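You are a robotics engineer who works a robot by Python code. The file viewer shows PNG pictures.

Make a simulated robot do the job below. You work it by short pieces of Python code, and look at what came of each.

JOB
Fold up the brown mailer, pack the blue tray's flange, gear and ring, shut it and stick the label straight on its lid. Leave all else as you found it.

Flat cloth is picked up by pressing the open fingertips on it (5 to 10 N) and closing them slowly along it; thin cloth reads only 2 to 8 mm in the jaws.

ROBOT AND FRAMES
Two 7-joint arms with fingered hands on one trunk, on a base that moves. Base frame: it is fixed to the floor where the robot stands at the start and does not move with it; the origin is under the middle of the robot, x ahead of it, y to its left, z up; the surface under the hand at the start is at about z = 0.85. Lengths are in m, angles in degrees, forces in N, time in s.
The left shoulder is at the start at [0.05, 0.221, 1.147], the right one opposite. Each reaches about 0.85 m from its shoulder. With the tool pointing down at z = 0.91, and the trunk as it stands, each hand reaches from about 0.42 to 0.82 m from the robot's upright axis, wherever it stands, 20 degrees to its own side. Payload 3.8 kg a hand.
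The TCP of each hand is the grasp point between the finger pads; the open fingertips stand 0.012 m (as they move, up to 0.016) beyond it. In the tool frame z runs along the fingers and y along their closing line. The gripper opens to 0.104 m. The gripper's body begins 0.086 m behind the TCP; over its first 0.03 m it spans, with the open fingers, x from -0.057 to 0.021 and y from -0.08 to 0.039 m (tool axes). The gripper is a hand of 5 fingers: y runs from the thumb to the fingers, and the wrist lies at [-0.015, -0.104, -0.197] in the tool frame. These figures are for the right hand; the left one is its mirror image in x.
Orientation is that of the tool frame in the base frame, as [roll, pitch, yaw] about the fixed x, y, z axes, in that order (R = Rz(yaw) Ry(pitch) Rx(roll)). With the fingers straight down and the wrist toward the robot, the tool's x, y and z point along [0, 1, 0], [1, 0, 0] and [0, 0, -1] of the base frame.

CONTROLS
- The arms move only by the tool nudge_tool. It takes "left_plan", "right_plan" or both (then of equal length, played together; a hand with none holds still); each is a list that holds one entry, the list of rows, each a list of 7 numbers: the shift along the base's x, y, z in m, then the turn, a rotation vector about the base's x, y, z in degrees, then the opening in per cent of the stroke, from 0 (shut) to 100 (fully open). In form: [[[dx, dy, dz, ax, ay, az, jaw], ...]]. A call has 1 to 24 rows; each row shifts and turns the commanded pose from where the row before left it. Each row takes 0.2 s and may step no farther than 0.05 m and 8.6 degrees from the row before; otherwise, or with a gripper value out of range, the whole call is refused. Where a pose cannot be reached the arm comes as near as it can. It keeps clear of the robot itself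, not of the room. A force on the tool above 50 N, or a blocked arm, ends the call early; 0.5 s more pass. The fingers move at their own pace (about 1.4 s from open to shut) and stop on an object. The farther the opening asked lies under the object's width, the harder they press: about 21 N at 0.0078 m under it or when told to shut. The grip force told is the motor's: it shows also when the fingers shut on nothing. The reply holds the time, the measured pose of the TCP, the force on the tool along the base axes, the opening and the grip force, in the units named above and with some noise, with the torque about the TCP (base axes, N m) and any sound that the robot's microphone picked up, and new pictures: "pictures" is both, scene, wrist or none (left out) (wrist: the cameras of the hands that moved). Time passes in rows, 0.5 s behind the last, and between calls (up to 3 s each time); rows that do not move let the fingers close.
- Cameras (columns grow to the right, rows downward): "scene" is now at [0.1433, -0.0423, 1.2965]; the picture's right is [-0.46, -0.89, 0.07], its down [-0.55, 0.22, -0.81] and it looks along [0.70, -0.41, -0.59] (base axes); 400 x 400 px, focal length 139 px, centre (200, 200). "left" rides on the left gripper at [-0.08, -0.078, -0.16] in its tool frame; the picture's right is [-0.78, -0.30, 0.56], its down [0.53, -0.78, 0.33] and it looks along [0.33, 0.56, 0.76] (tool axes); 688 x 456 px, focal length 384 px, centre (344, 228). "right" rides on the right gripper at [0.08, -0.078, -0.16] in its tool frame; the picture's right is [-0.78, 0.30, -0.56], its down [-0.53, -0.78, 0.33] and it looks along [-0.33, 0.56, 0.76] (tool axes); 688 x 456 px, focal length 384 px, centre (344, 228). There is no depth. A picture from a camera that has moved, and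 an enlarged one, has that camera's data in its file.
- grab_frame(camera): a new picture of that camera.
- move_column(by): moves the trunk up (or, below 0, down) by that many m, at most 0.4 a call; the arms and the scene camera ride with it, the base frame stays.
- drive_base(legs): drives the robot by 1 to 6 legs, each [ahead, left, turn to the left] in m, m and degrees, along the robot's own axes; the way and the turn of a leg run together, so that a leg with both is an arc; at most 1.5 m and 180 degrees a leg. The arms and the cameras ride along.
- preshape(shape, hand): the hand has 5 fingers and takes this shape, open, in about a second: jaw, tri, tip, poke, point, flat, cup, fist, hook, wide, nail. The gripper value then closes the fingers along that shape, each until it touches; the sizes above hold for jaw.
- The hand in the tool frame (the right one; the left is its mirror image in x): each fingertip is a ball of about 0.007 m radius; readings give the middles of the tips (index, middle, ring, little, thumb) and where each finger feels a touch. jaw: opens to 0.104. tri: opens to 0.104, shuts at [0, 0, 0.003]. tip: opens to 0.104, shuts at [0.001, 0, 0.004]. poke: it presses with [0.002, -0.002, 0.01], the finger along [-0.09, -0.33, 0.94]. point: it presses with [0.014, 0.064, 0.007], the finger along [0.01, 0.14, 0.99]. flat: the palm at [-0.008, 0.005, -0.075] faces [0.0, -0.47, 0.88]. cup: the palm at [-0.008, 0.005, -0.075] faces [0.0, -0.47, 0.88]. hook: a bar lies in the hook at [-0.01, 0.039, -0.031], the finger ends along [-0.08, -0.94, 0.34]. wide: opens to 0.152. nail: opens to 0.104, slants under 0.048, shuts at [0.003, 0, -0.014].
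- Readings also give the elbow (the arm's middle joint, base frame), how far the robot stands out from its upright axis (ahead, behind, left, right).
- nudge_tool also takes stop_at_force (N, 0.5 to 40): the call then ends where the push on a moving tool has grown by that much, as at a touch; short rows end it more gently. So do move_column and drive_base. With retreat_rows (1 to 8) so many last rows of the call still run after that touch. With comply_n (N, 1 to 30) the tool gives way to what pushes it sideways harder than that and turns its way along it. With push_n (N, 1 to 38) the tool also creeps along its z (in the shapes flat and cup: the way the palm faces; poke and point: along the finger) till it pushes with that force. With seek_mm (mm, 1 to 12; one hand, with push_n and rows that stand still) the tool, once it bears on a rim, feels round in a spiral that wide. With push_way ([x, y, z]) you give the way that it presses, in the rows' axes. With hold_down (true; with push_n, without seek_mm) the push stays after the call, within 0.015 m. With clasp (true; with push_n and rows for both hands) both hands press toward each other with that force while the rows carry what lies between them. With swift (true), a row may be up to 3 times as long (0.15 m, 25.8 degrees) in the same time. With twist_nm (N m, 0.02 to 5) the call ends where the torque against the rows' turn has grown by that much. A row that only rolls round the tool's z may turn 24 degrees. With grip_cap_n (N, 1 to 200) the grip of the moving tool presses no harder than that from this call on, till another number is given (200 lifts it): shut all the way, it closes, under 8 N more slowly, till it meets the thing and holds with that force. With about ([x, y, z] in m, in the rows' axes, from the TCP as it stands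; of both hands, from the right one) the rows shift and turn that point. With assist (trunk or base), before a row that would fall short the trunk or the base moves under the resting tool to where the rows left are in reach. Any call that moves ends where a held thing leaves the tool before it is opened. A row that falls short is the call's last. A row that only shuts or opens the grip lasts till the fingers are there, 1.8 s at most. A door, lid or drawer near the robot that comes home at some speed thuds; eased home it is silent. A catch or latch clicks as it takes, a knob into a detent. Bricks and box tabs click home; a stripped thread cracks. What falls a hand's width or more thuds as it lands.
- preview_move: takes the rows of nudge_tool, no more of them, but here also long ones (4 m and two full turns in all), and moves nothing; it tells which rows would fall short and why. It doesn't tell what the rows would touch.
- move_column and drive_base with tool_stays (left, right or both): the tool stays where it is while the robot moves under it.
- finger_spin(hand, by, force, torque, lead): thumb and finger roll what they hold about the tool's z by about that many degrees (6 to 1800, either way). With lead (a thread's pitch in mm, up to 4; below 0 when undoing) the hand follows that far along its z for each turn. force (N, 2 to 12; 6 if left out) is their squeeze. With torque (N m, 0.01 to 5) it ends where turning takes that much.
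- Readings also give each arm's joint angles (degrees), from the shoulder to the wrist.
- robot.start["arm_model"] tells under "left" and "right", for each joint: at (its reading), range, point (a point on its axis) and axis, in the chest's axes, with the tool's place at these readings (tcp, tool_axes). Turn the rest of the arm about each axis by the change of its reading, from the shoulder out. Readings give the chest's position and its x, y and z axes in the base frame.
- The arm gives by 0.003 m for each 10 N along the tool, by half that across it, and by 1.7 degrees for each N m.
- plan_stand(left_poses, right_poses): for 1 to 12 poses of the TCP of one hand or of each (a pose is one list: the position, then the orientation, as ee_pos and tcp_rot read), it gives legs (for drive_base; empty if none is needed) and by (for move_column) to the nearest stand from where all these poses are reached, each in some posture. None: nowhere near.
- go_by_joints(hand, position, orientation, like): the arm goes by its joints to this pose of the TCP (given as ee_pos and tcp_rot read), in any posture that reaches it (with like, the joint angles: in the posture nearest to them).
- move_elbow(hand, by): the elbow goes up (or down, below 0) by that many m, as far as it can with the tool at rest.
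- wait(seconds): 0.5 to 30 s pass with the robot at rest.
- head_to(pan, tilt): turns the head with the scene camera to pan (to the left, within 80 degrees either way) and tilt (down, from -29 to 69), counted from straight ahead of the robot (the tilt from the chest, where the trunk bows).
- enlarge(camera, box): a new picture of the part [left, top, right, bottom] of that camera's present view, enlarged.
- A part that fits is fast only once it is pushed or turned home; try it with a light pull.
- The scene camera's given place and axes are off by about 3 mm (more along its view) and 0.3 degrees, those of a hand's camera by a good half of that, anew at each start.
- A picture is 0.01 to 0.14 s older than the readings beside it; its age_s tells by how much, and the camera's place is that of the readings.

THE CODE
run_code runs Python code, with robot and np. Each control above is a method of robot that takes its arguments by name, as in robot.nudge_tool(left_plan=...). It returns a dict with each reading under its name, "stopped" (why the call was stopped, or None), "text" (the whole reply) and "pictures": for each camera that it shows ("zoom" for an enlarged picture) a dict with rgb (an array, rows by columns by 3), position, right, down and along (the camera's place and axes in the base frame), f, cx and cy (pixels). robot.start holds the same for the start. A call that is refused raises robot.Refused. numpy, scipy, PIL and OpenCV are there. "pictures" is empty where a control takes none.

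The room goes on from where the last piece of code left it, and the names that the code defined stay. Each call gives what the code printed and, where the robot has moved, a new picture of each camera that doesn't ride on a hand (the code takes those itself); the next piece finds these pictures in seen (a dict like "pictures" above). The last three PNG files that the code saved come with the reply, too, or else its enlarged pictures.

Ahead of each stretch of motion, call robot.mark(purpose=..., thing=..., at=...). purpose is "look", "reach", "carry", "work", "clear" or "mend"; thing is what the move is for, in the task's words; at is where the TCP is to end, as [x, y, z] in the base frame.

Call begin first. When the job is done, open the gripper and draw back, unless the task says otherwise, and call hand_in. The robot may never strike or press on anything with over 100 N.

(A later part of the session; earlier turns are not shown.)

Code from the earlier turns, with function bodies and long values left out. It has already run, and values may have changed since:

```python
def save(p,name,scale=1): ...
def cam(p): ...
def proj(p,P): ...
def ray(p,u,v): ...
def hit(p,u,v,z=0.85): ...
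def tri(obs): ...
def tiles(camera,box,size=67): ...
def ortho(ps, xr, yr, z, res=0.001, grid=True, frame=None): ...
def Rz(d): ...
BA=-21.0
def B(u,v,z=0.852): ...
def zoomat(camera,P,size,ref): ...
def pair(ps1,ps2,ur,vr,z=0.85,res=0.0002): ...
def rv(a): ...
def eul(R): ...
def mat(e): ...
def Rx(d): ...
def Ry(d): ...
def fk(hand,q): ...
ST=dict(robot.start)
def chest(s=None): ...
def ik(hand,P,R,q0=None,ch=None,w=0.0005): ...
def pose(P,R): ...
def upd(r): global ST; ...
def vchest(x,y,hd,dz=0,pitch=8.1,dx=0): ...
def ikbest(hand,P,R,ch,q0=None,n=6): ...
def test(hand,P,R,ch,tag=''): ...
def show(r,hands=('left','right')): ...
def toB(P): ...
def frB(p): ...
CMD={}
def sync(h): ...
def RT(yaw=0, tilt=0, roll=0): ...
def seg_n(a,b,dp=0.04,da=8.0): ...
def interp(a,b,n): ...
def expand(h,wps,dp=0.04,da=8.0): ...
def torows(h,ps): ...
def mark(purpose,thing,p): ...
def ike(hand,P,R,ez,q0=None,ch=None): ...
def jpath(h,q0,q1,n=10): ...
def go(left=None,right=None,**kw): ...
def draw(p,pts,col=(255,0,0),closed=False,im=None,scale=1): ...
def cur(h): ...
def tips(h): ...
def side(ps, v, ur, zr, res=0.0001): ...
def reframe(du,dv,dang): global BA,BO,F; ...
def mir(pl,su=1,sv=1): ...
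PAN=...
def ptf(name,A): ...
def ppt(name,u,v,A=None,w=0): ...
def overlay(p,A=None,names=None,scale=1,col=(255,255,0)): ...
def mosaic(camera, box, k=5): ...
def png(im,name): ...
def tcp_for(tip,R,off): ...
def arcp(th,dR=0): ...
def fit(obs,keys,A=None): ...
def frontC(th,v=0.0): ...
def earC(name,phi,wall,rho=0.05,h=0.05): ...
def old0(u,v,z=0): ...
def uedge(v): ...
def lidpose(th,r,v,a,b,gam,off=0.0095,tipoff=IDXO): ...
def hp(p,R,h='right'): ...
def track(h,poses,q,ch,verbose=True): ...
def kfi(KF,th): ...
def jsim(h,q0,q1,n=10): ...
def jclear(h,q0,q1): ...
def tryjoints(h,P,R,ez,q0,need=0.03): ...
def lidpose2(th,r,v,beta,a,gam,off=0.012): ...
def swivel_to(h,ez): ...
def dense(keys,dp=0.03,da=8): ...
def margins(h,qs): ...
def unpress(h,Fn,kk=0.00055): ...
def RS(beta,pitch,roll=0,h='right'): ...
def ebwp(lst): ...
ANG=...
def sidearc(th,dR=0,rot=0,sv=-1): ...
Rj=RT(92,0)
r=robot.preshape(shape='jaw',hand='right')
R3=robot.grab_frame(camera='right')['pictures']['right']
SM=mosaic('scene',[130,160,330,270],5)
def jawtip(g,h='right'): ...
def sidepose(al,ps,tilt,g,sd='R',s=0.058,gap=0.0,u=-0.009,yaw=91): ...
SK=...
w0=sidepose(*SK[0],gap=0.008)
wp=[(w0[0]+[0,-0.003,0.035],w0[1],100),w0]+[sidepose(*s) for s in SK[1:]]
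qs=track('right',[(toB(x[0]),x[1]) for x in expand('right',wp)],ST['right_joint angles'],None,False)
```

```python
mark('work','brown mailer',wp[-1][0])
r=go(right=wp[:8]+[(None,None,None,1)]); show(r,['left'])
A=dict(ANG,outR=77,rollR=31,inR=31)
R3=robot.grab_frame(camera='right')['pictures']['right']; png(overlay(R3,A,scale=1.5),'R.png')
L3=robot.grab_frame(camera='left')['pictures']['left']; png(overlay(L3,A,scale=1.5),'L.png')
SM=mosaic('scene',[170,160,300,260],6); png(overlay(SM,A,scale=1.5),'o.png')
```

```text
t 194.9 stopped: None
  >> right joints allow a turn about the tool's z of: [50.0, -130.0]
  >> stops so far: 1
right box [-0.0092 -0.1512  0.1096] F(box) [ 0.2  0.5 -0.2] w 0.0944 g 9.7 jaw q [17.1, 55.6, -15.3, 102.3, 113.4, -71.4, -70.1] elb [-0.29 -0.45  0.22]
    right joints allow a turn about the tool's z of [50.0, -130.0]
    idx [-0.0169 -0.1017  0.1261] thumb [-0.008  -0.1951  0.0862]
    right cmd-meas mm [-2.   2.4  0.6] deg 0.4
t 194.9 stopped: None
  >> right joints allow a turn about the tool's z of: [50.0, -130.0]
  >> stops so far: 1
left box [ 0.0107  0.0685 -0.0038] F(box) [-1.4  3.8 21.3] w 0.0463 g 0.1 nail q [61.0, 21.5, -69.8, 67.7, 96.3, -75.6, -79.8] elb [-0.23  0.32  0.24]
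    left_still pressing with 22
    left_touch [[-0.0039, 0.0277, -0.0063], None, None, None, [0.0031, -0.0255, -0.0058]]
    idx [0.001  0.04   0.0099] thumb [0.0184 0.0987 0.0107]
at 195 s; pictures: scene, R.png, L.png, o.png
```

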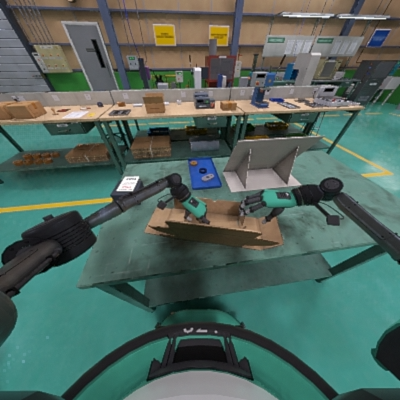

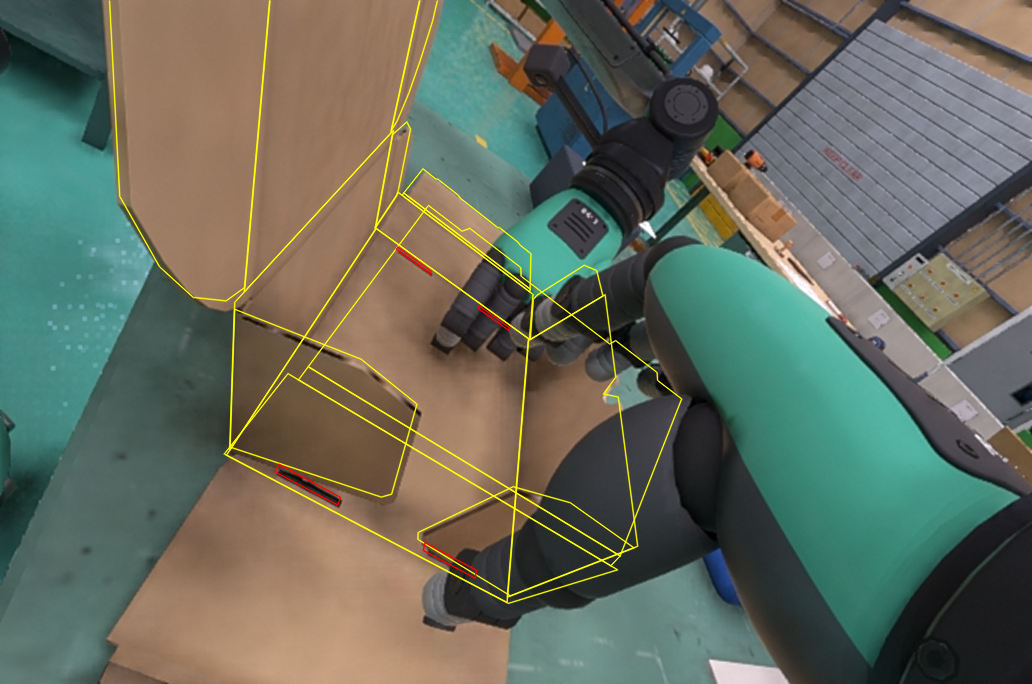

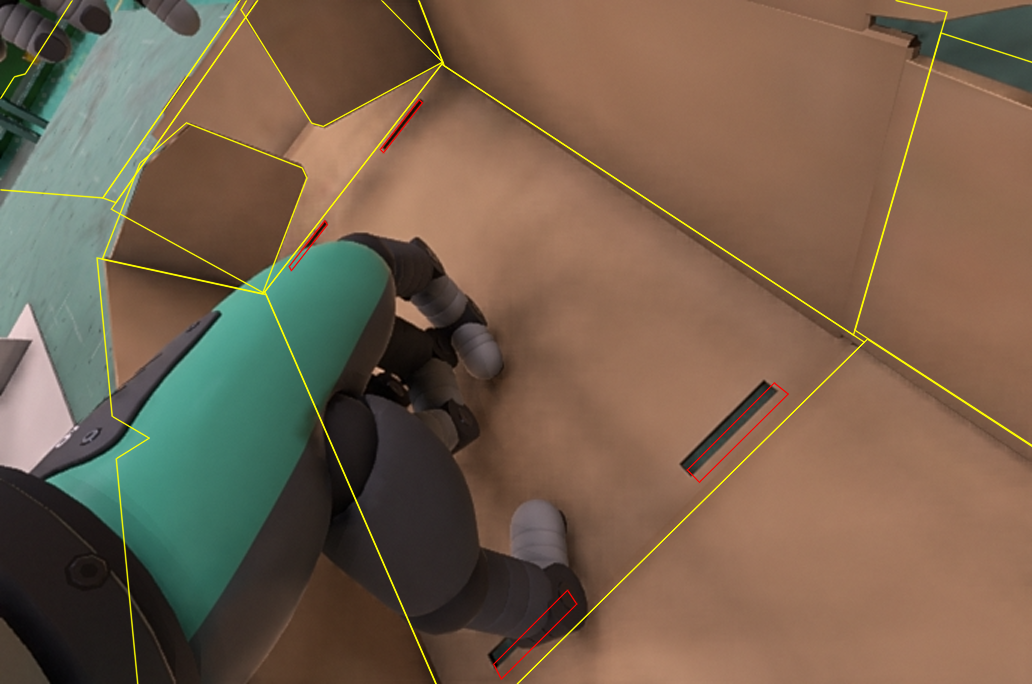

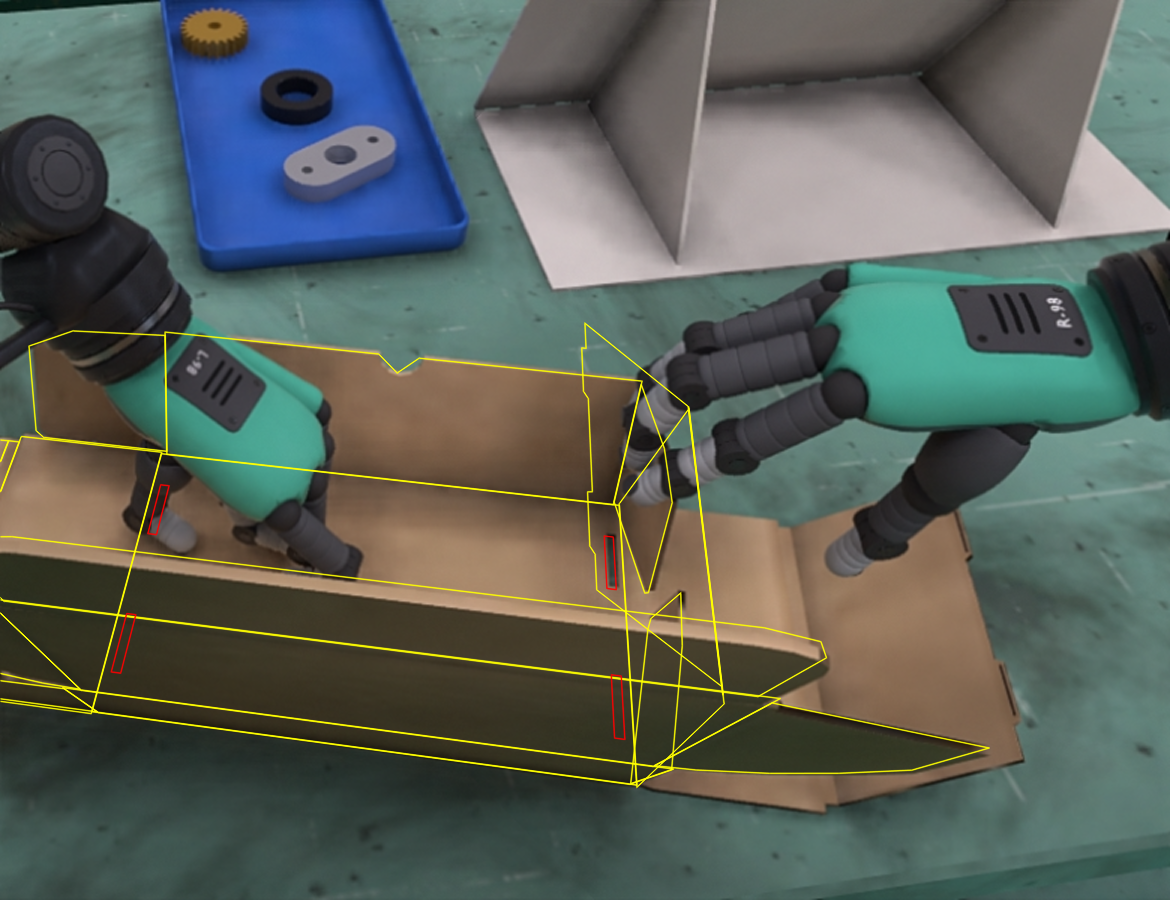

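```python
k=1.5
A=fit([('inR',-0.071,-0.28,SM,1023/k,761/k),('inR',0.071,-0.28,SM,958/k,511/k),('outR',-0.078,-0.199,SM,825/k,811/k),('outR',-0.078,-0.199,R3,108/1.5,639/1.5)],['outR','rollR'],dict(ANG,rollR=21,inR=21))
def sidepose(al,ps,tilt,g,sd='R',s=0.055,gap=0.0,u=-0.009,yaw=91):
    sv=-1 if sd=='R' else 1; h='right' if sd=='R' else 'left'
    A=dict(ANG); A['out'+sd]=al; A['roll'+sd]=ps/2; A['in'+sd]=ps/2
    R=RT(-sv*yaw,tilt); Rb=Rz(BA).T@R
    ball=ppt('in'+sd,u,sv*(0.205+s),A,w=-0.0095-gap)
    E=ppt('in'+sd,u,sv*0.281,A,w=-0.001); alt=E-(0.009+gap)*Rb[:,1]+0.022*Rb[:,2]
    wgt=np.clip((al+ps-(90-tilt)+10)/20,0,1); tip=alt*(1-wgt)+ball*wgt
    return (tcp_for(tip,R,jawtip(g,h)),R,g)
SK=[(0,42,-8,100),(3,55,-9,100),(7,68,-11,100),(11,81,-13,100),(18,92,-15,100),(32,96,-17,100),(46,96,-19,96),(60,96,-21,90),(73,95,-23,82),(84,94,-25,74),(90,96,-25,68)]
w0=sidepose(*SK[0],gap=0.009)
wp=[(w0[0]+[0,-0.002,0.048],w0[1],100),w0]+[sidepose(*s) for s in SK[1:]]
for w in wp: Rb=Rz(BA).T@w[1]; print((w[0]+Rb@jawtip(w[2])).round(3),(w[0]+Rb@(jawtip(w[2])*[1,-1,1])).round(3))
mark('mend','brown mailer',wp[7][0])
r=go(right=wp[:8]+[(None,None,None,1)]); 
A=dict(ANG,outR=46,rollR=48,inR=48)
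R3=robot.grab_frame(camera='right')['pictures']['right']; png(overlay(R3,A,scale=1.5),'R.png')
SM=mosaic('scene',[170,160,300,260],6); png(overlay(SM,A,scale=1.5),'o.png')
```

```text
{'outR': -0.8879, 'rollR': 12.494} rms 2.97
[-0.009 -0.279  0.077] [-0.007 -0.395  0.061]
[-0.009 -0.277  0.029] [-0.007 -0.393  0.013]
[-0.009 -0.251  0.049] [-0.007 -0.367  0.031]
[-0.009 -0.228  0.065] [-0.007 -0.344  0.042]
[-0.009 -0.203  0.074] [-0.007 -0.318  0.047]
[-0.009 -0.185  0.084] [-0.007 -0.299  0.054]
[-0.009 -0.162  0.098] [-0.007 -0.275  0.063]
[-0.009 -0.137  0.105] [-0.007 -0.245  0.068]
[-0.009 -0.112  0.106] [-0.007 -0.212  0.067]
[-0.009 -0.089  0.102] [-0.007 -0.18   0.063]
[-0.009 -0.071  0.095] [-0.008 -0.153  0.057]
[-0.009 -0.061  0.087] [-0.008 -0.138  0.051]
t 198.2 stopped: None
  >> right joints allow a turn about the tool's z of: [50.0, -120.0]
  >> stops so far: 1
right box [-0.0098 -0.1938  0.0905] F(box) [-0.5 -3.2  3. ] w 0.0957 g 0.0 jaw q [14.5, 59.6, -14.2, 100.1, 112.8, -73.3, -73.2] elb [-0.3  -0.47  0.23]
    right_touch [None, None, None, None, [-0.0002, -0.0589, 0.0077]]
    right joints allow a turn about the tool's z of [50.0, -120.0]
    idx [-0.0169 -0.1402  0.1047] thumb [-0.0092 -0.2516  0.0706]
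    right cmd-meas mm [-1.3  1.5 -0.8] deg 0.3
at 198 s; pictures: scene, R.png, o.png
```

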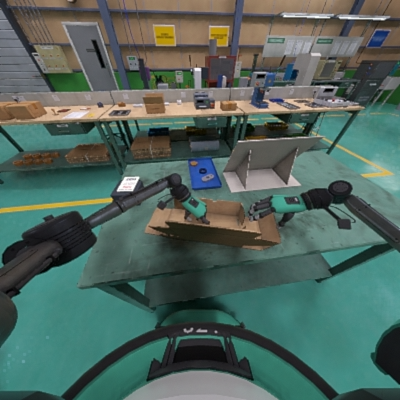

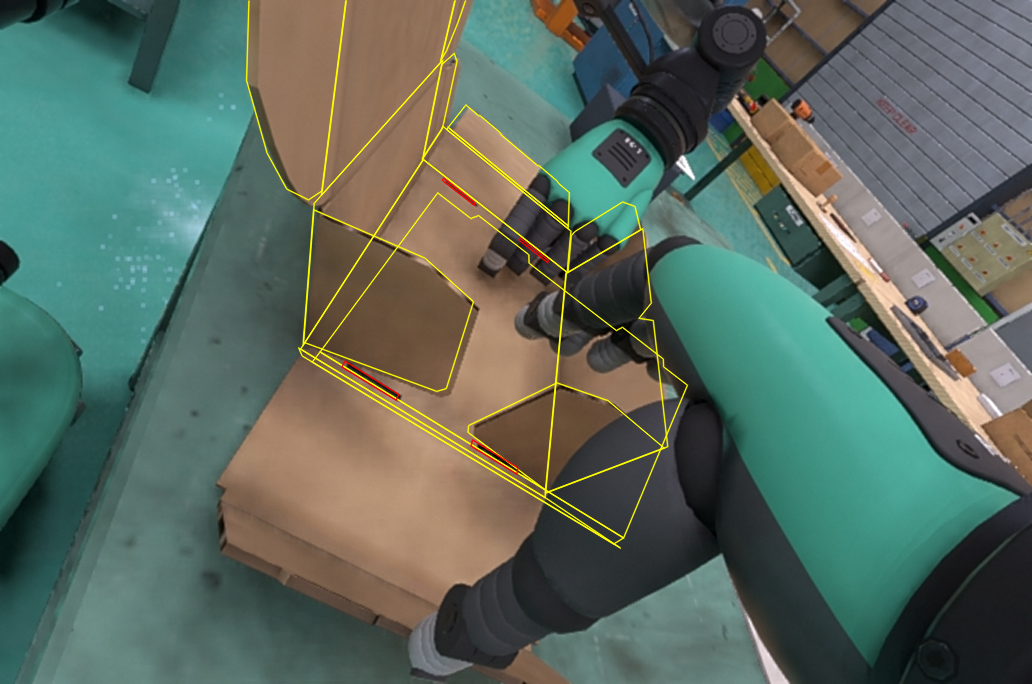

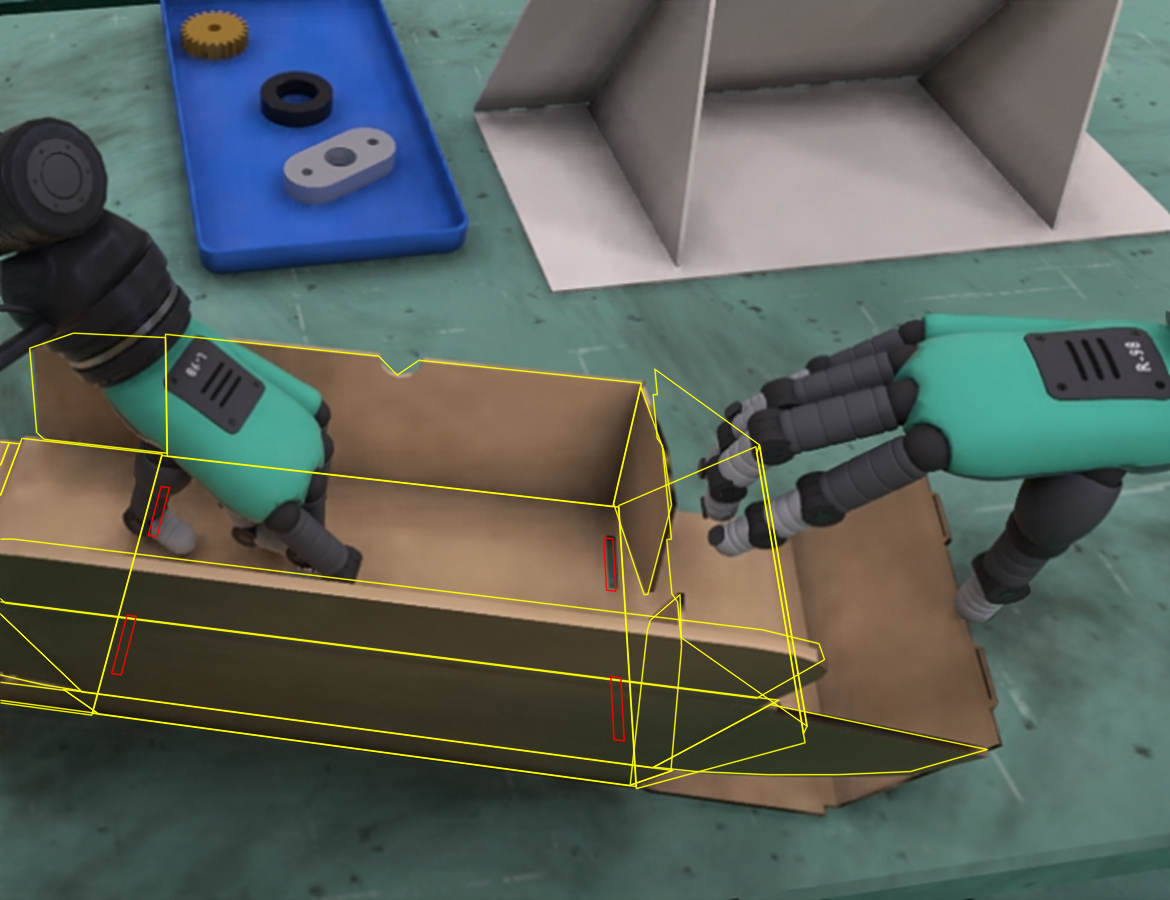

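```python
sync('right')
w0=sidepose(0,38,-8,100,gap=0.012)
hov=np.array([w0[0][0],w0[0][1],0.08])
mark('mend','brown mailer',hov)
r=go(right=[(cur('right')+[0,-0.012,0.02],None,100),(hov,w0[1],100),(None,None,None,1)])
A=dict(ANG,outR=0,rollR=22,inR=22)
R3=robot.grab_frame(camera='right')['pictures']['right']; png(overlay(R3,A,scale=1.5),'R.png')
SM=mosaic('scene',[170,160,320,260],6); png(overlay(SM,A,scale=1.5),'o.png'); print(r['right_fingertips'])
```

```text
t 199.9 stopped: None
  >> right joints allow a turn about the tool's z of: [260.0, -110.0]
  >> stops so far: 1
right box [-0.0093 -0.3418  0.0799] F(box) [-0.4  0.  -0.4] w 0.0993 g 0.0 jaw q [5.9, 71.0, -5.3, 88.5, 116.8, -82.2, -86.8] elb [-0.32 -0.5   0.29]
    right joints allow a turn about the tool's z of [260.0, -110.0]
    idx [-0.0171 -0.2826  0.0857] thumb [-0.0086 -0.4002  0.0692]
    right cmd-meas mm [-1.3 -0.1  0.1] deg 0.7
[[0.0069, 0.0595, 0.0032], [-0.0111, 0.0587, 0.0047], [-0.0276, 0.0594, 0.0005], [-0.0427, 0.0567, -0.0188], [0.0002, -0.0593, 0.0017]]
at 200 s; pictures: scene, R.png, o.png
```

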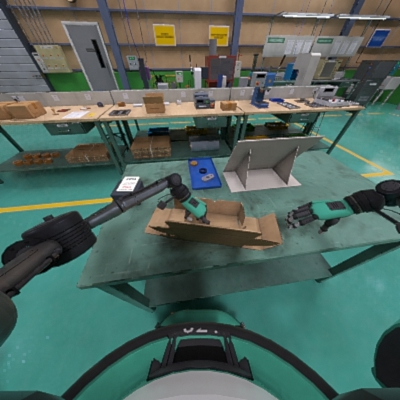

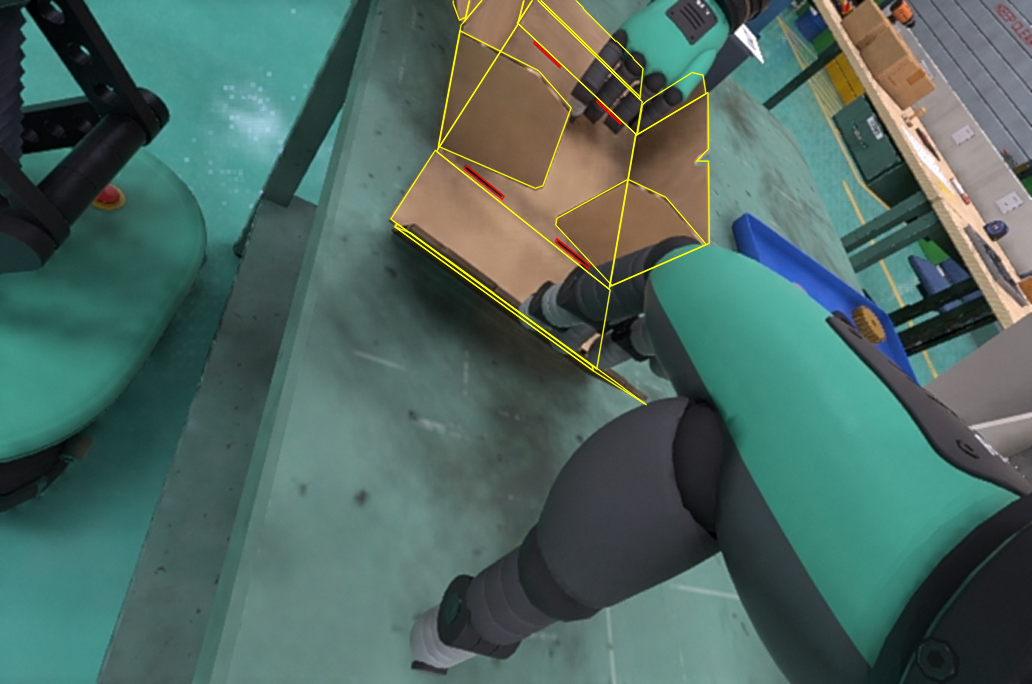

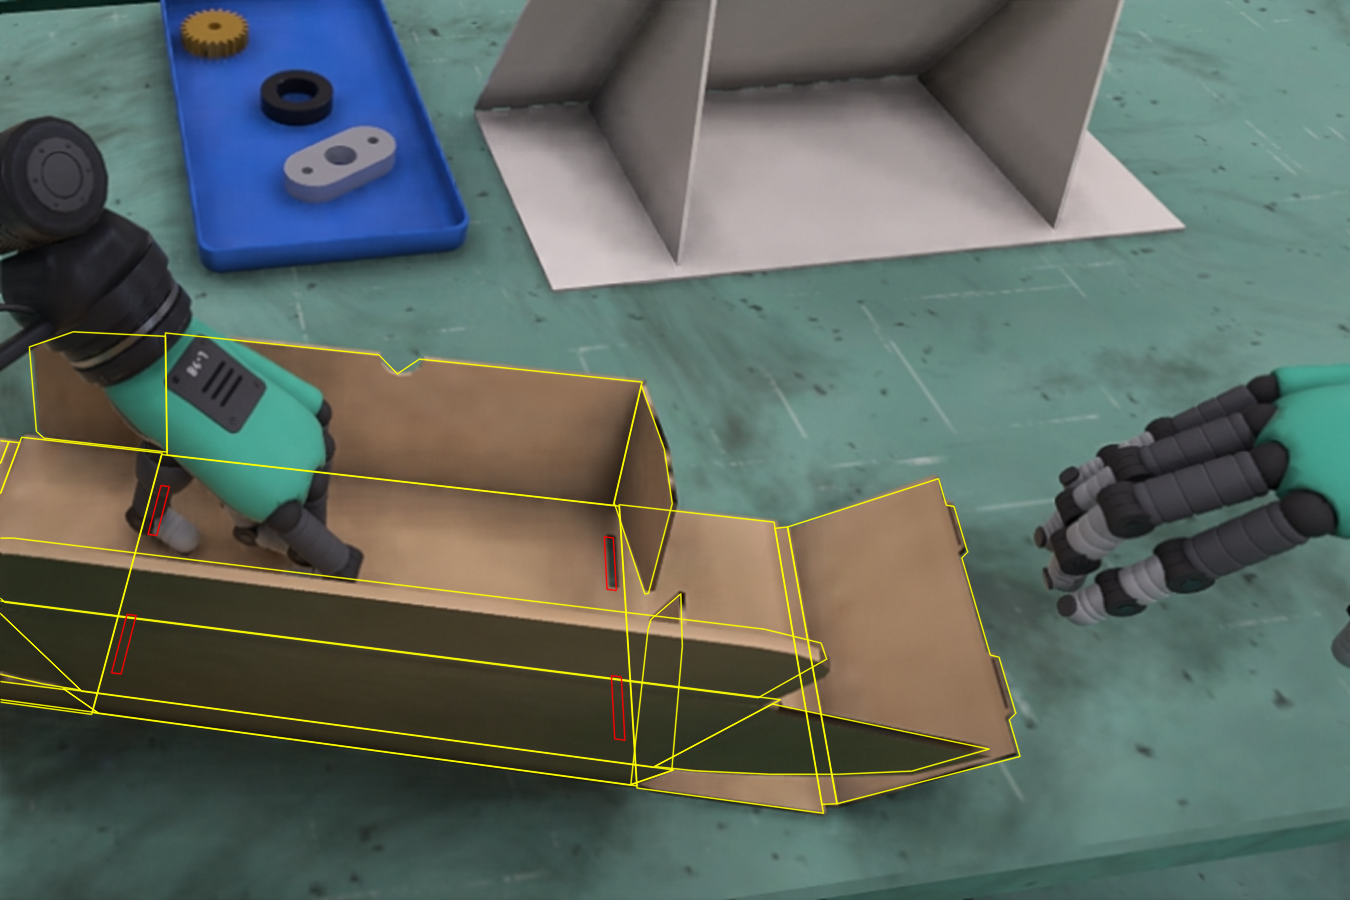

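```python
def bp(v,z,tilt,g=100,sd='R',u=-0.009,yaw=91):
    sv=-1 if sd=='R' else 1; R=RT(-sv*yaw,tilt); return (tcp_for([u,sv*v,z],R,jawtip(g,'right' if sd=='R' else 'left')),R,g)
wp=[bp(0.277,0.027,-5),bp(0.262,0.029,-5),bp(0.247,0.036,-8),bp(0.23,0.040,-10),bp(0.212,0.041,-11),bp(0.197,0.042,-12),bp(0.19,0.055,-15),bp(0.184,0.068,-18)]
mark('work','brown mailer',wp[-1][0])
r=go(right=wp+[(None,None,None,2)]); print(r['right_fingertips'])
A=dict(ANG,outR=20,rollR=46,inR=46)
R3=robot.grab_frame(camera='right')['pictures']['right']; png(overlay(R3,A,scale=1.5),'R.png')
SM=mosaic('scene',[170,160,320,260],6); png(overlay(SM,A,scale=1.5),'o.png')
```

```text
t 202.4 stopped: None
  >> right joints allow a turn about the tool's z of: [60.0, -110.0]
  >> stops so far: 1
right box [-0.0116 -0.2427  0.0531] F(box) [-1.  -2.2  0.4] w 0.0974 g 0.0 jaw q [9.0, 60.2, -10.8, 93.3, 114.8, -75.7, -83.0] elb [-0.31 -0.47  0.23]
    right_mean force [-1.5, -1.86, 0.42]
    right_touch [None, [-0.0125, 0.062, 0.0109], None, None, None]
    right joints allow a turn about the tool's z of [60.0, -110.0]
    idx [-0.0182 -0.1876  0.0686] thumb [-0.0109 -0.2985  0.0329]
    right cmd-meas mm [ 0.6  1.5 -0. ] deg 0.4
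[[0.0058, 0.0573, 0.0026], [-0.0111, 0.0587, 0.0047], [-0.0276, 0.0594, 0.0005], [-0.0427, 0.0567, -0.0188], [0.0002, -0.0593, 0.0017]]
at 204 s; pictures: scene, R.png, o.png
```

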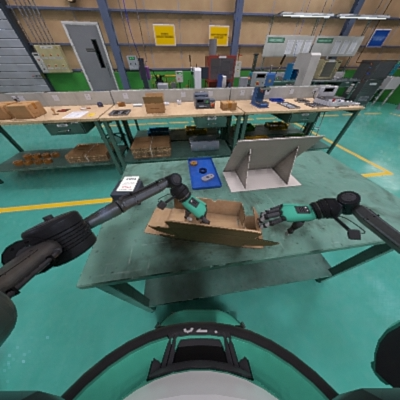

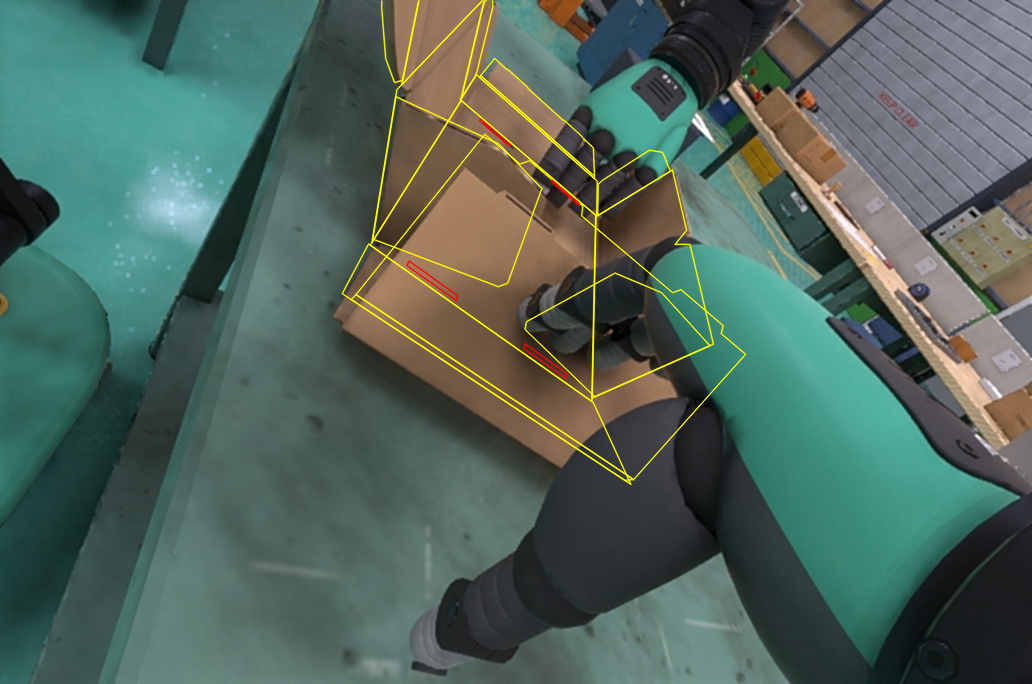

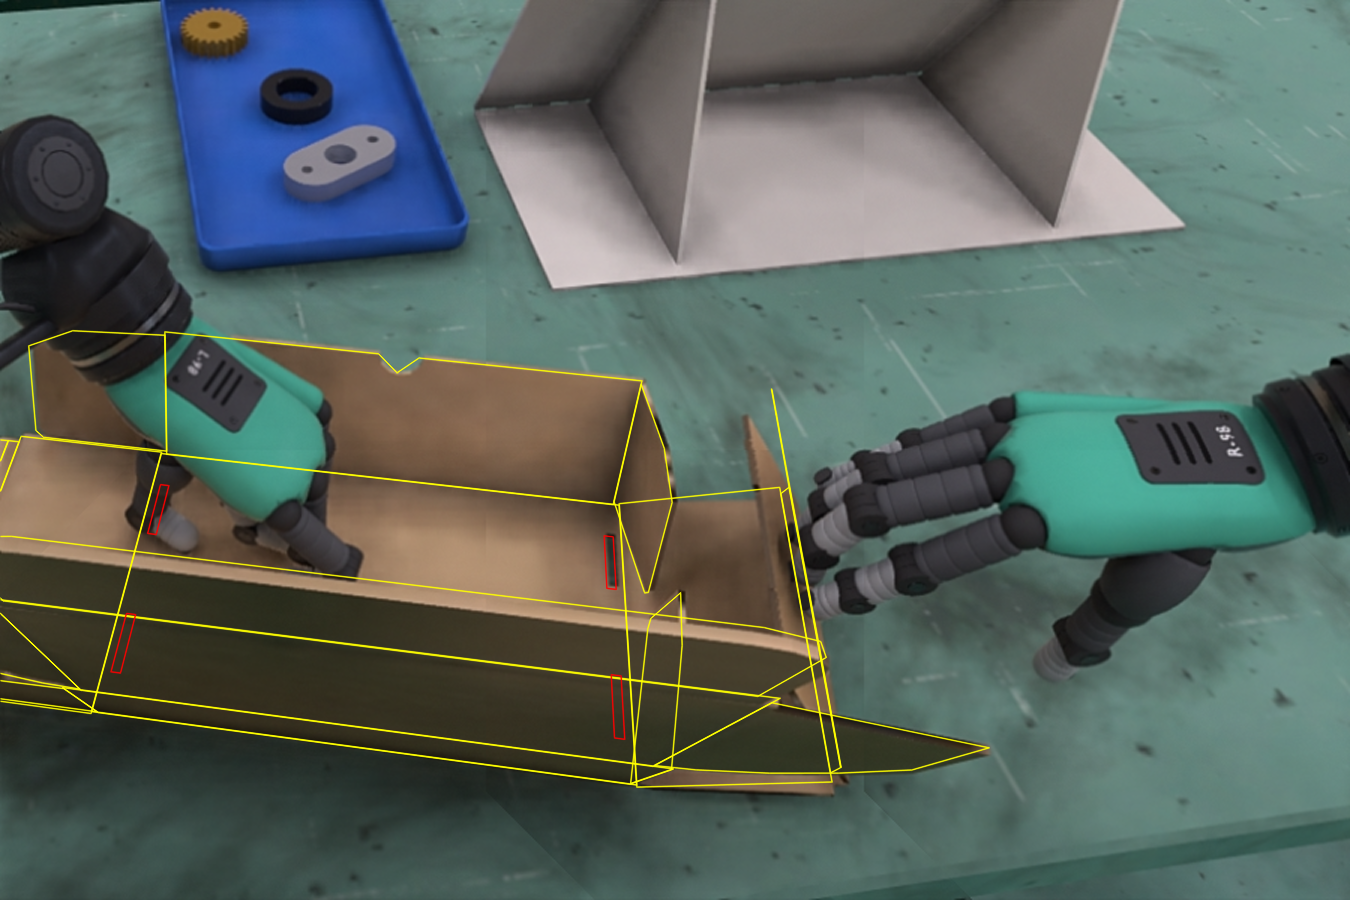

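```python
THJ=lambda g,h='right': np.array([0.0,-(0.008+0.0515*g/100),0.002])
def tp(pt,tilt,g=100,sd='R',yaw=91):
    sv=-1 if sd=='R' else 1; R=RT(-sv*yaw,tilt); return (tcp_for(pt,R,THJ(g)),R,g)
def thin(al,ps,s,sd='R',u=-0.009):
    sv=-1 if sd=='R' else 1; A=dict(ANG); A['out'+sd]=al; A['roll'+sd]=ps/2; A['in'+sd]=ps/2
    return ppt('in'+sd,u,sv*(0.205+s),A,w=-0.0098)
def thout(al,r_,sd='R',u=-0.009,gap=0):
    sv=-1 if sd=='R' else 1; A=dict(ANG); A['out'+sd]=al
    return ppt('out'+sd,u,sv*(0.121+r_),A,w=-0.0098-gap)
TK=[(0,52,0.024),(3,62,0.024),(14,64,0.023),(28,64,0.021),(42,64,0.019),(56,64,0.017),(70,64,0.015),(86,64,0.013)]
print(np.round([thin(*t) for t in TK],3))
sync('right')
wp=[tp([-0.009,-0.29,0.028],-34),tp([-0.009,-0.262,0.02],-52)]+[tp(thin(*t),-52) for t in TK]
qs=track('right',[(toB(x[0]),x[1]) for x in expand('right',wp)],ST['right_joint angles'],None,False); print(margins('right',qs),np.round(qs[::3]))
print(hp(*wp[2][:2]).round(3))
mark('work','brown mailer',wp[-1][0])
r=go(right=wp[:7]+[(None,None,None,2)]); 
A=dict(ANG,outR=42,rollR=32,inR=32)
R3=robot.grab_frame(camera='right')['pictures']['right']; png(overlay(R3,A,scale=1.5),'R.png')
SM=mosaic('scene',[170,160,320,260],6); png(overlay(SM,A,scale=1.5),'o.png')
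```

```text
[[-0.009 -0.227  0.017]
 [-0.009 -0.223  0.027]
 [-0.009 -0.215  0.045]
 [-0.009 -0.202  0.065]
 [-0.009 -0.185  0.08 ]
 [-0.009 -0.165  0.092]
 [-0.009 -0.143  0.098]
 [-0.009 -0.117  0.1  ]]
[ 74.  64. 136.  46.  29.  24.  73.] [[  8.  57.  -8.  89. 121. -79. -88.]
 [  9.  48.  -5.  77. 132. -88. -97.]
 [  9.  43.  -6.  79. 134. -85. -96.]
 [  9.  45.  -6.  91. 134. -78. -87.]
 [ 13.  41. -11.  98. 129. -69. -82.]]
[[-0.01  -0.154  0.109]
 [-0.009 -0.227  0.017]
 [-0.01  -0.19   0.133]
 [-0.033 -0.235  0.149]
 [ 0.049 -0.239  0.141]
 [ 0.041 -0.219  0.087]
 [ 0.041 -0.201  0.117]
 [-0.031 -0.314  0.072]
 [ 0.043 -0.329  0.084]
 [-0.087 -0.367  0.102]
 [ 0.009 -0.411  0.104]]
t 207.2 stopped: None
  >> right joints allow a turn about the tool's z of: [80.0, -110.0]
  >> stops so far: 1
right box [-0.0087 -0.1485  0.1248] F(box) [-0.1 -2.3 -1.2] w 0.098 g 0.1 jaw q [9.8, 45.0, -7.0, 90.4, 134.0, -78.0, -88.2] elb [-0.31 -0.42  0.18]
    right_mean force [-0.49, -1.84, 0.39]
    right_touch [None, None, None, None, [-0.001, -0.0575, 0.0077]]
    right joints allow a turn about the tool's z of [80.0, -110.0]
    idx [-0.0155 -0.1113  0.1683] thumb [-0.0079 -0.1837  0.077 ]
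    right cmd-meas mm [-0.9 -1.2  3.7] deg 0.5
at 209 s; pictures: scene, R.png, o.png
```

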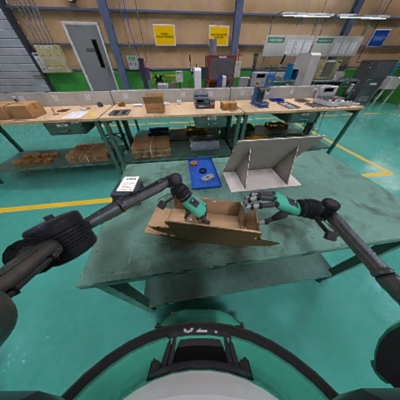

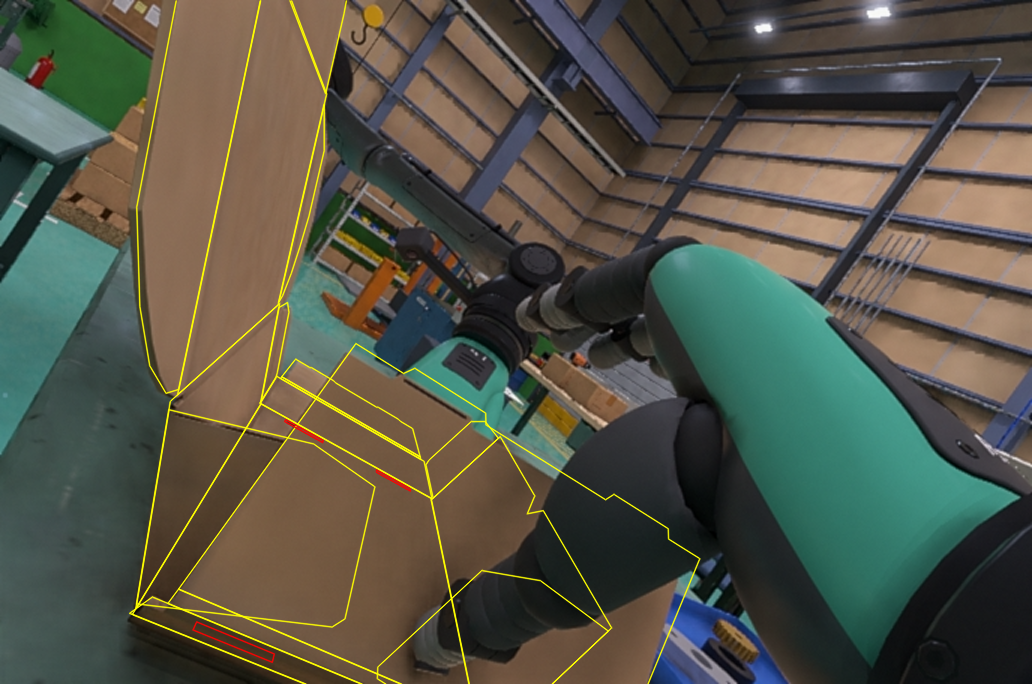

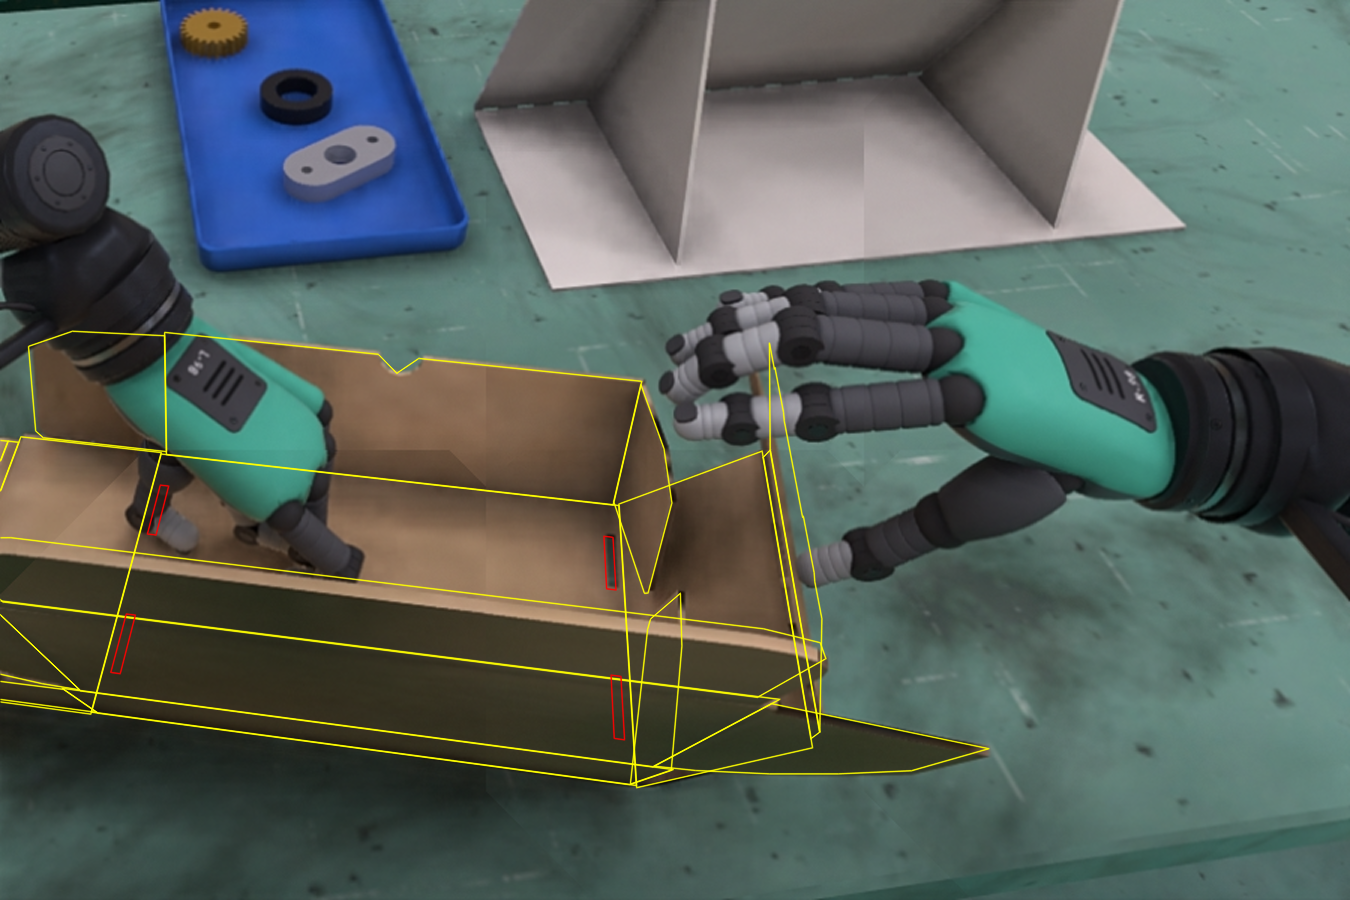

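```python
wp=[tp(thin(54,72,0.018),-52),tp(thin(68,72,0.016),-52),(None,None,None,1),tp(thin(52,60,0.016),-52),tp(thin(36,52,0.014),-52),tp([-0.009,-0.218,0.045],-52),tp([-0.009,-0.212,0.022],-52)]
mark('work','brown mailer',wp[-1][0])
r=go(right=wp+[(None,None,None,1)]); 
A=dict(ANG,outR=30,rollR=25,inR=25)
R3=robot.grab_frame(camera='right')['pictures']['right']; png(overlay(R3,A,scale=1.5),'R.png')
SM=mosaic('scene',[170,160,320,260],6); png(overlay(SM,A,scale=1.5),'o.png')
```

```text
t 211.1 stopped: None
  >> right joints allow a turn about the tool's z of: [150.0, -90.0]
  >> stops so far: 1
right box [-0.0081 -0.1757  0.068 ] F(box) [-0.1  0.  -0.3] w 0.0987 g 0.0 jaw q [10.5, 41.8, -7.9, 78.6, 132.4, -84.9, -96.8] elb [-0.31 -0.41  0.17]
    right joints allow a turn about the tool's z of [150.0, -90.0]
    idx [-0.0148 -0.1387  0.1117] thumb [-0.0064 -0.2101  0.0192]
    right cmd-meas mm [-1.6 -1.2  2.1] deg 0.4
at 211 s; pictures: scene, R.png, o.png
```

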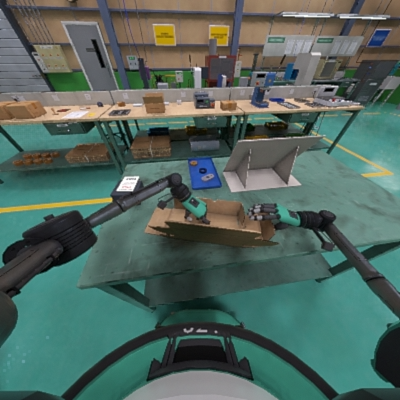

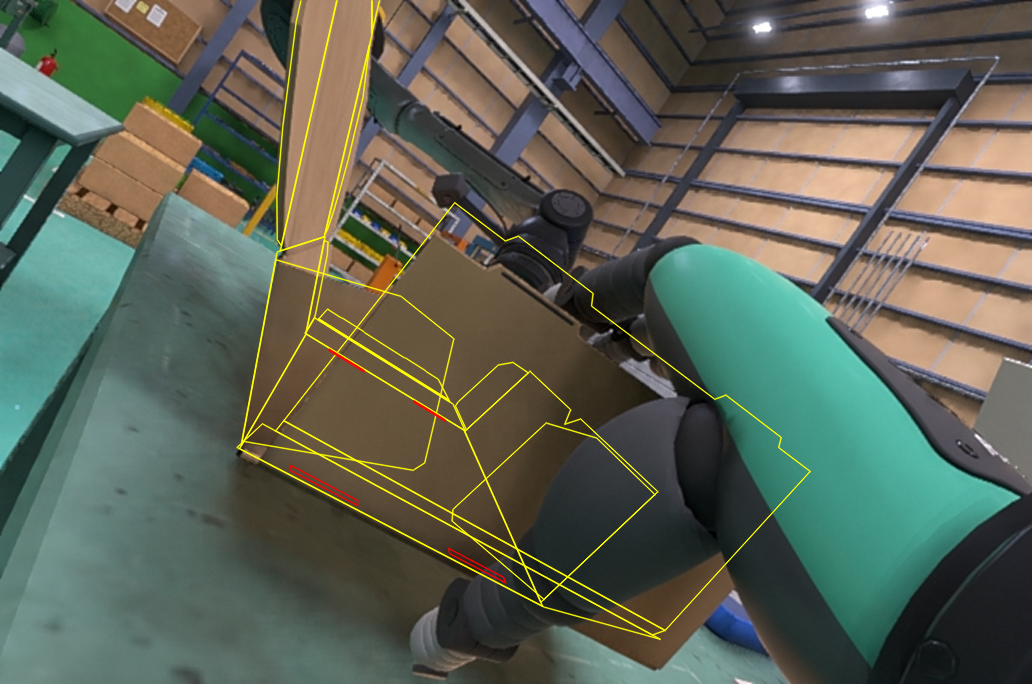

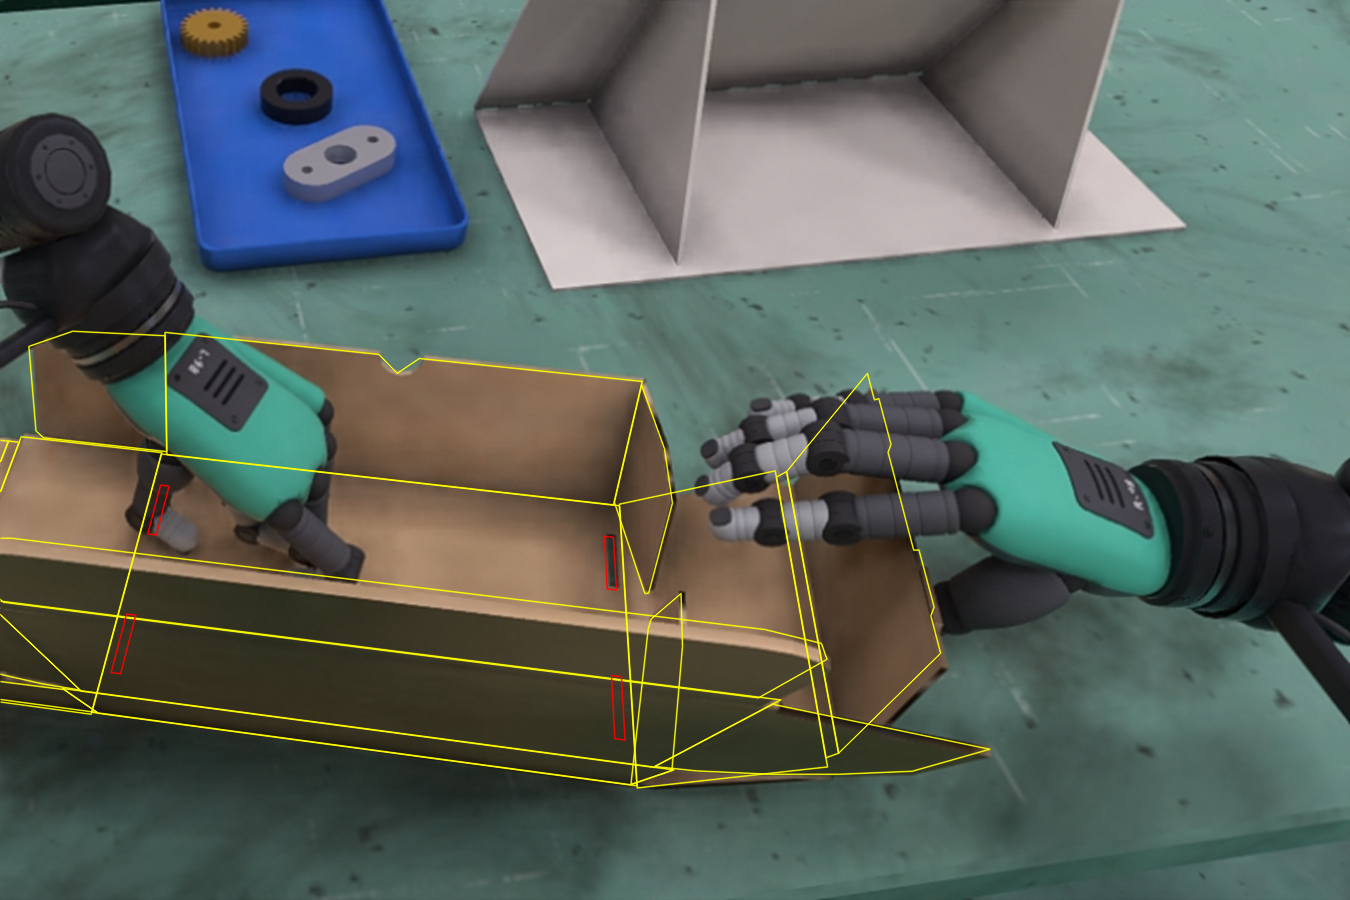

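```python
import inspect
print(PAN); print(ANG)
A=dict(ANG); A['outR']=26; A['rollR']=25; A['inR']=25
SM=mosaic('scene',[140,150,330,270],6); png(overlay(SM,A,scale=1.2),'o.png')
pr=robot.grab_frame(camera='right')['pictures']['right']; pl=robot.grab_frame(camera='left')['pictures']['left']
png(overlay(pr,A,scale=1.5),'r.png'); png(overlay(pl,A,scale=1.5),'l.png')
print(tips('right'),tips('left'))
```

```text
{'base': (None, None, None, [(-0.077, -0.121), (0.077, -0.121), (0.077, 0.121), (-0.077, 0.121)]), 'front': ('base', (0.077, 0), (1, 0), [(0.077, -0.118), (0.154, -0.118), (0.154, -0.01), (0.144, 0), (0.154, 0.01), (0.154, 0.118), (0.077, 0.118)]), 'back': ('base', (-0.077, 0), (-1, 0), [(-0.077, -0.118), (-0.155, -0.118), (-0.155, 0.118), (-0.077, 0.118)]), 'lid': ('back', (-0.155, 0), (-1, 0), [(-0.155, -0.1105), (-0.304, -0.1105), (-0.304, 0.1105), (-0.155, 0.1105)]), 'tuck': ('lid', (-0.303, 0), (-1, 0), [(-0.303, -0.105), (-0.355, -0.105), (-0.369, -0.099), (-0.375, -0.085), (-0.375, 0.085), (-0.369, 0.099), (-0.355, 0.105), (-0.303, 0.105)]), 'feL': ('front', (0, 0.118), (0, 1), [(0.079, 0.118), (0.079, 0.186), (0.083, 0.19), (0.137, 0.19), (0.149, 0.166), (0.152, 0.118)]), 'beL': ('back', (0, 0.118), (0, 1), [(-0.079, 0.118), (-0.079, 0.186), (-0.083, 0.19), (-0.137, 0.19), (-0.149, 0.166), (-0.152, 0.118)]), 'wingL': ('lid', (0, 0.1105), (0, 1), [(-0.157, 0.1105), (-0.16, 0.125), (-0.175, 0.147), (-0.195, 0.164), (-0.22, 0.178), (-0.273, 0.178), (-0.297, 0.1105)]), 'outL': ('base', (0, 0.121), (0, 1), [(-0.078, 0.121), (0.078, 0.121), (0.078, 0.199), (-0.078, 0.199)]), 'rollL': ('outL', (0, 0.199), (0, 1), [(-0.074, 0.199), (0.074, 0.199), (0.074, 0.205), (-0.074, 0.205)]), 'inL': ('rollL', (0, 0.205), (0, 1), [(-0.074, 0.205), (0.074, 0.205), (0.071, 0.28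), (0.055, 0.28), (0.053, 0.283), (0.027, 0.283), (0.025, 0.28), (-0.025, 0.28), (-0.027, 0.283), (-0.053, 0.283), (-0.055, 0.28), (-0.071, 0.28)]), 'feR': ('front', (0, -0.118), (0, -1), [(0.079, -0.118), (0.079, -0.186), (0.083, -0.19), (0.137, -0.19), (0.149, -0.166), (0.152, -0.118)]), 'beR': ('back', (0, -0.118), (0, -1), [(-0.079, -0.118), (-0.079, -0.186), (-0.083, -0.19), (-0.137, -0.19), (-0.149, -0.166), (-0.152, -0.118)]), 'wingR': ('lid', (0, -0.1105), (0, -1), [(-0.157, -0.1105), (-0.16, -0.125), (-0.175, -0.147), (-0.195, -0.164), (-0.22, -0.178), (-0.273, -0.178), (-0.297, -0.1105)]), 'outR': ('base', (0, -0.121), (0, -1), [(-0.078, -0.121), (0.078, -0.121), (0.078, -0.199), (-0.078, -0.199)]), 'rollR': ('outR', (0, -0.199), (0, -1), [(-0.074, -0.199), (0.074, -0.199), (0.074, -0.205), (-0.074, -0.205)]), 'inR': ('rollR', (0, -0.205), (0, -1), [(-0.074, -0.205), (0.074, -0.205), (0.071, -0.28), (0.055, -0.28), (0.053, -0.283), (0.027, -0.283), (0.025, -0.28), (-0.025, -0.28), (-0.027, -0.283), (-0.053, -0.283), (-0.055, -0.28), (-0.071, -0.28)])}
{'base': 0.0, 'front': 77, 'back': 68, 'lid': 2, 'tuck': 0.0, 'feL': 0.0, 'beL': 0.0, 'wingL': 0.0, 'outL': 0.0, 'rollL': 0.0, 'inL': 0.0, 'feR': 83, 'beR': 85, 'wingR': 0.0, 'outR': 0.0, 'rollR': 0.0, 'inR': 0.0, 'du': 0, 'yaw': 0, 'dv': 0}
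[[-0.01481342 -0.13868239  0.11167213]
 [ 0.00202252 -0.1357655   0.11152074]
 [ 0.01858084 -0.13826371  0.11467685]
 [ 0.03405997 -0.15480665  0.12439888]
 [-0.00635765 -0.2101333   0.01917437]] [[0.00053893 0.0375288  0.01175825]
 [0.02010695 0.06835231 0.04452384]
 [0.03603    0.06611452 0.05189327]
 [0.04773094 0.06478408 0.05924229]
 [0.01882649 0.09740197 0.01192785]]
at 211 s; pictures: o.png, r.png, l.png
```

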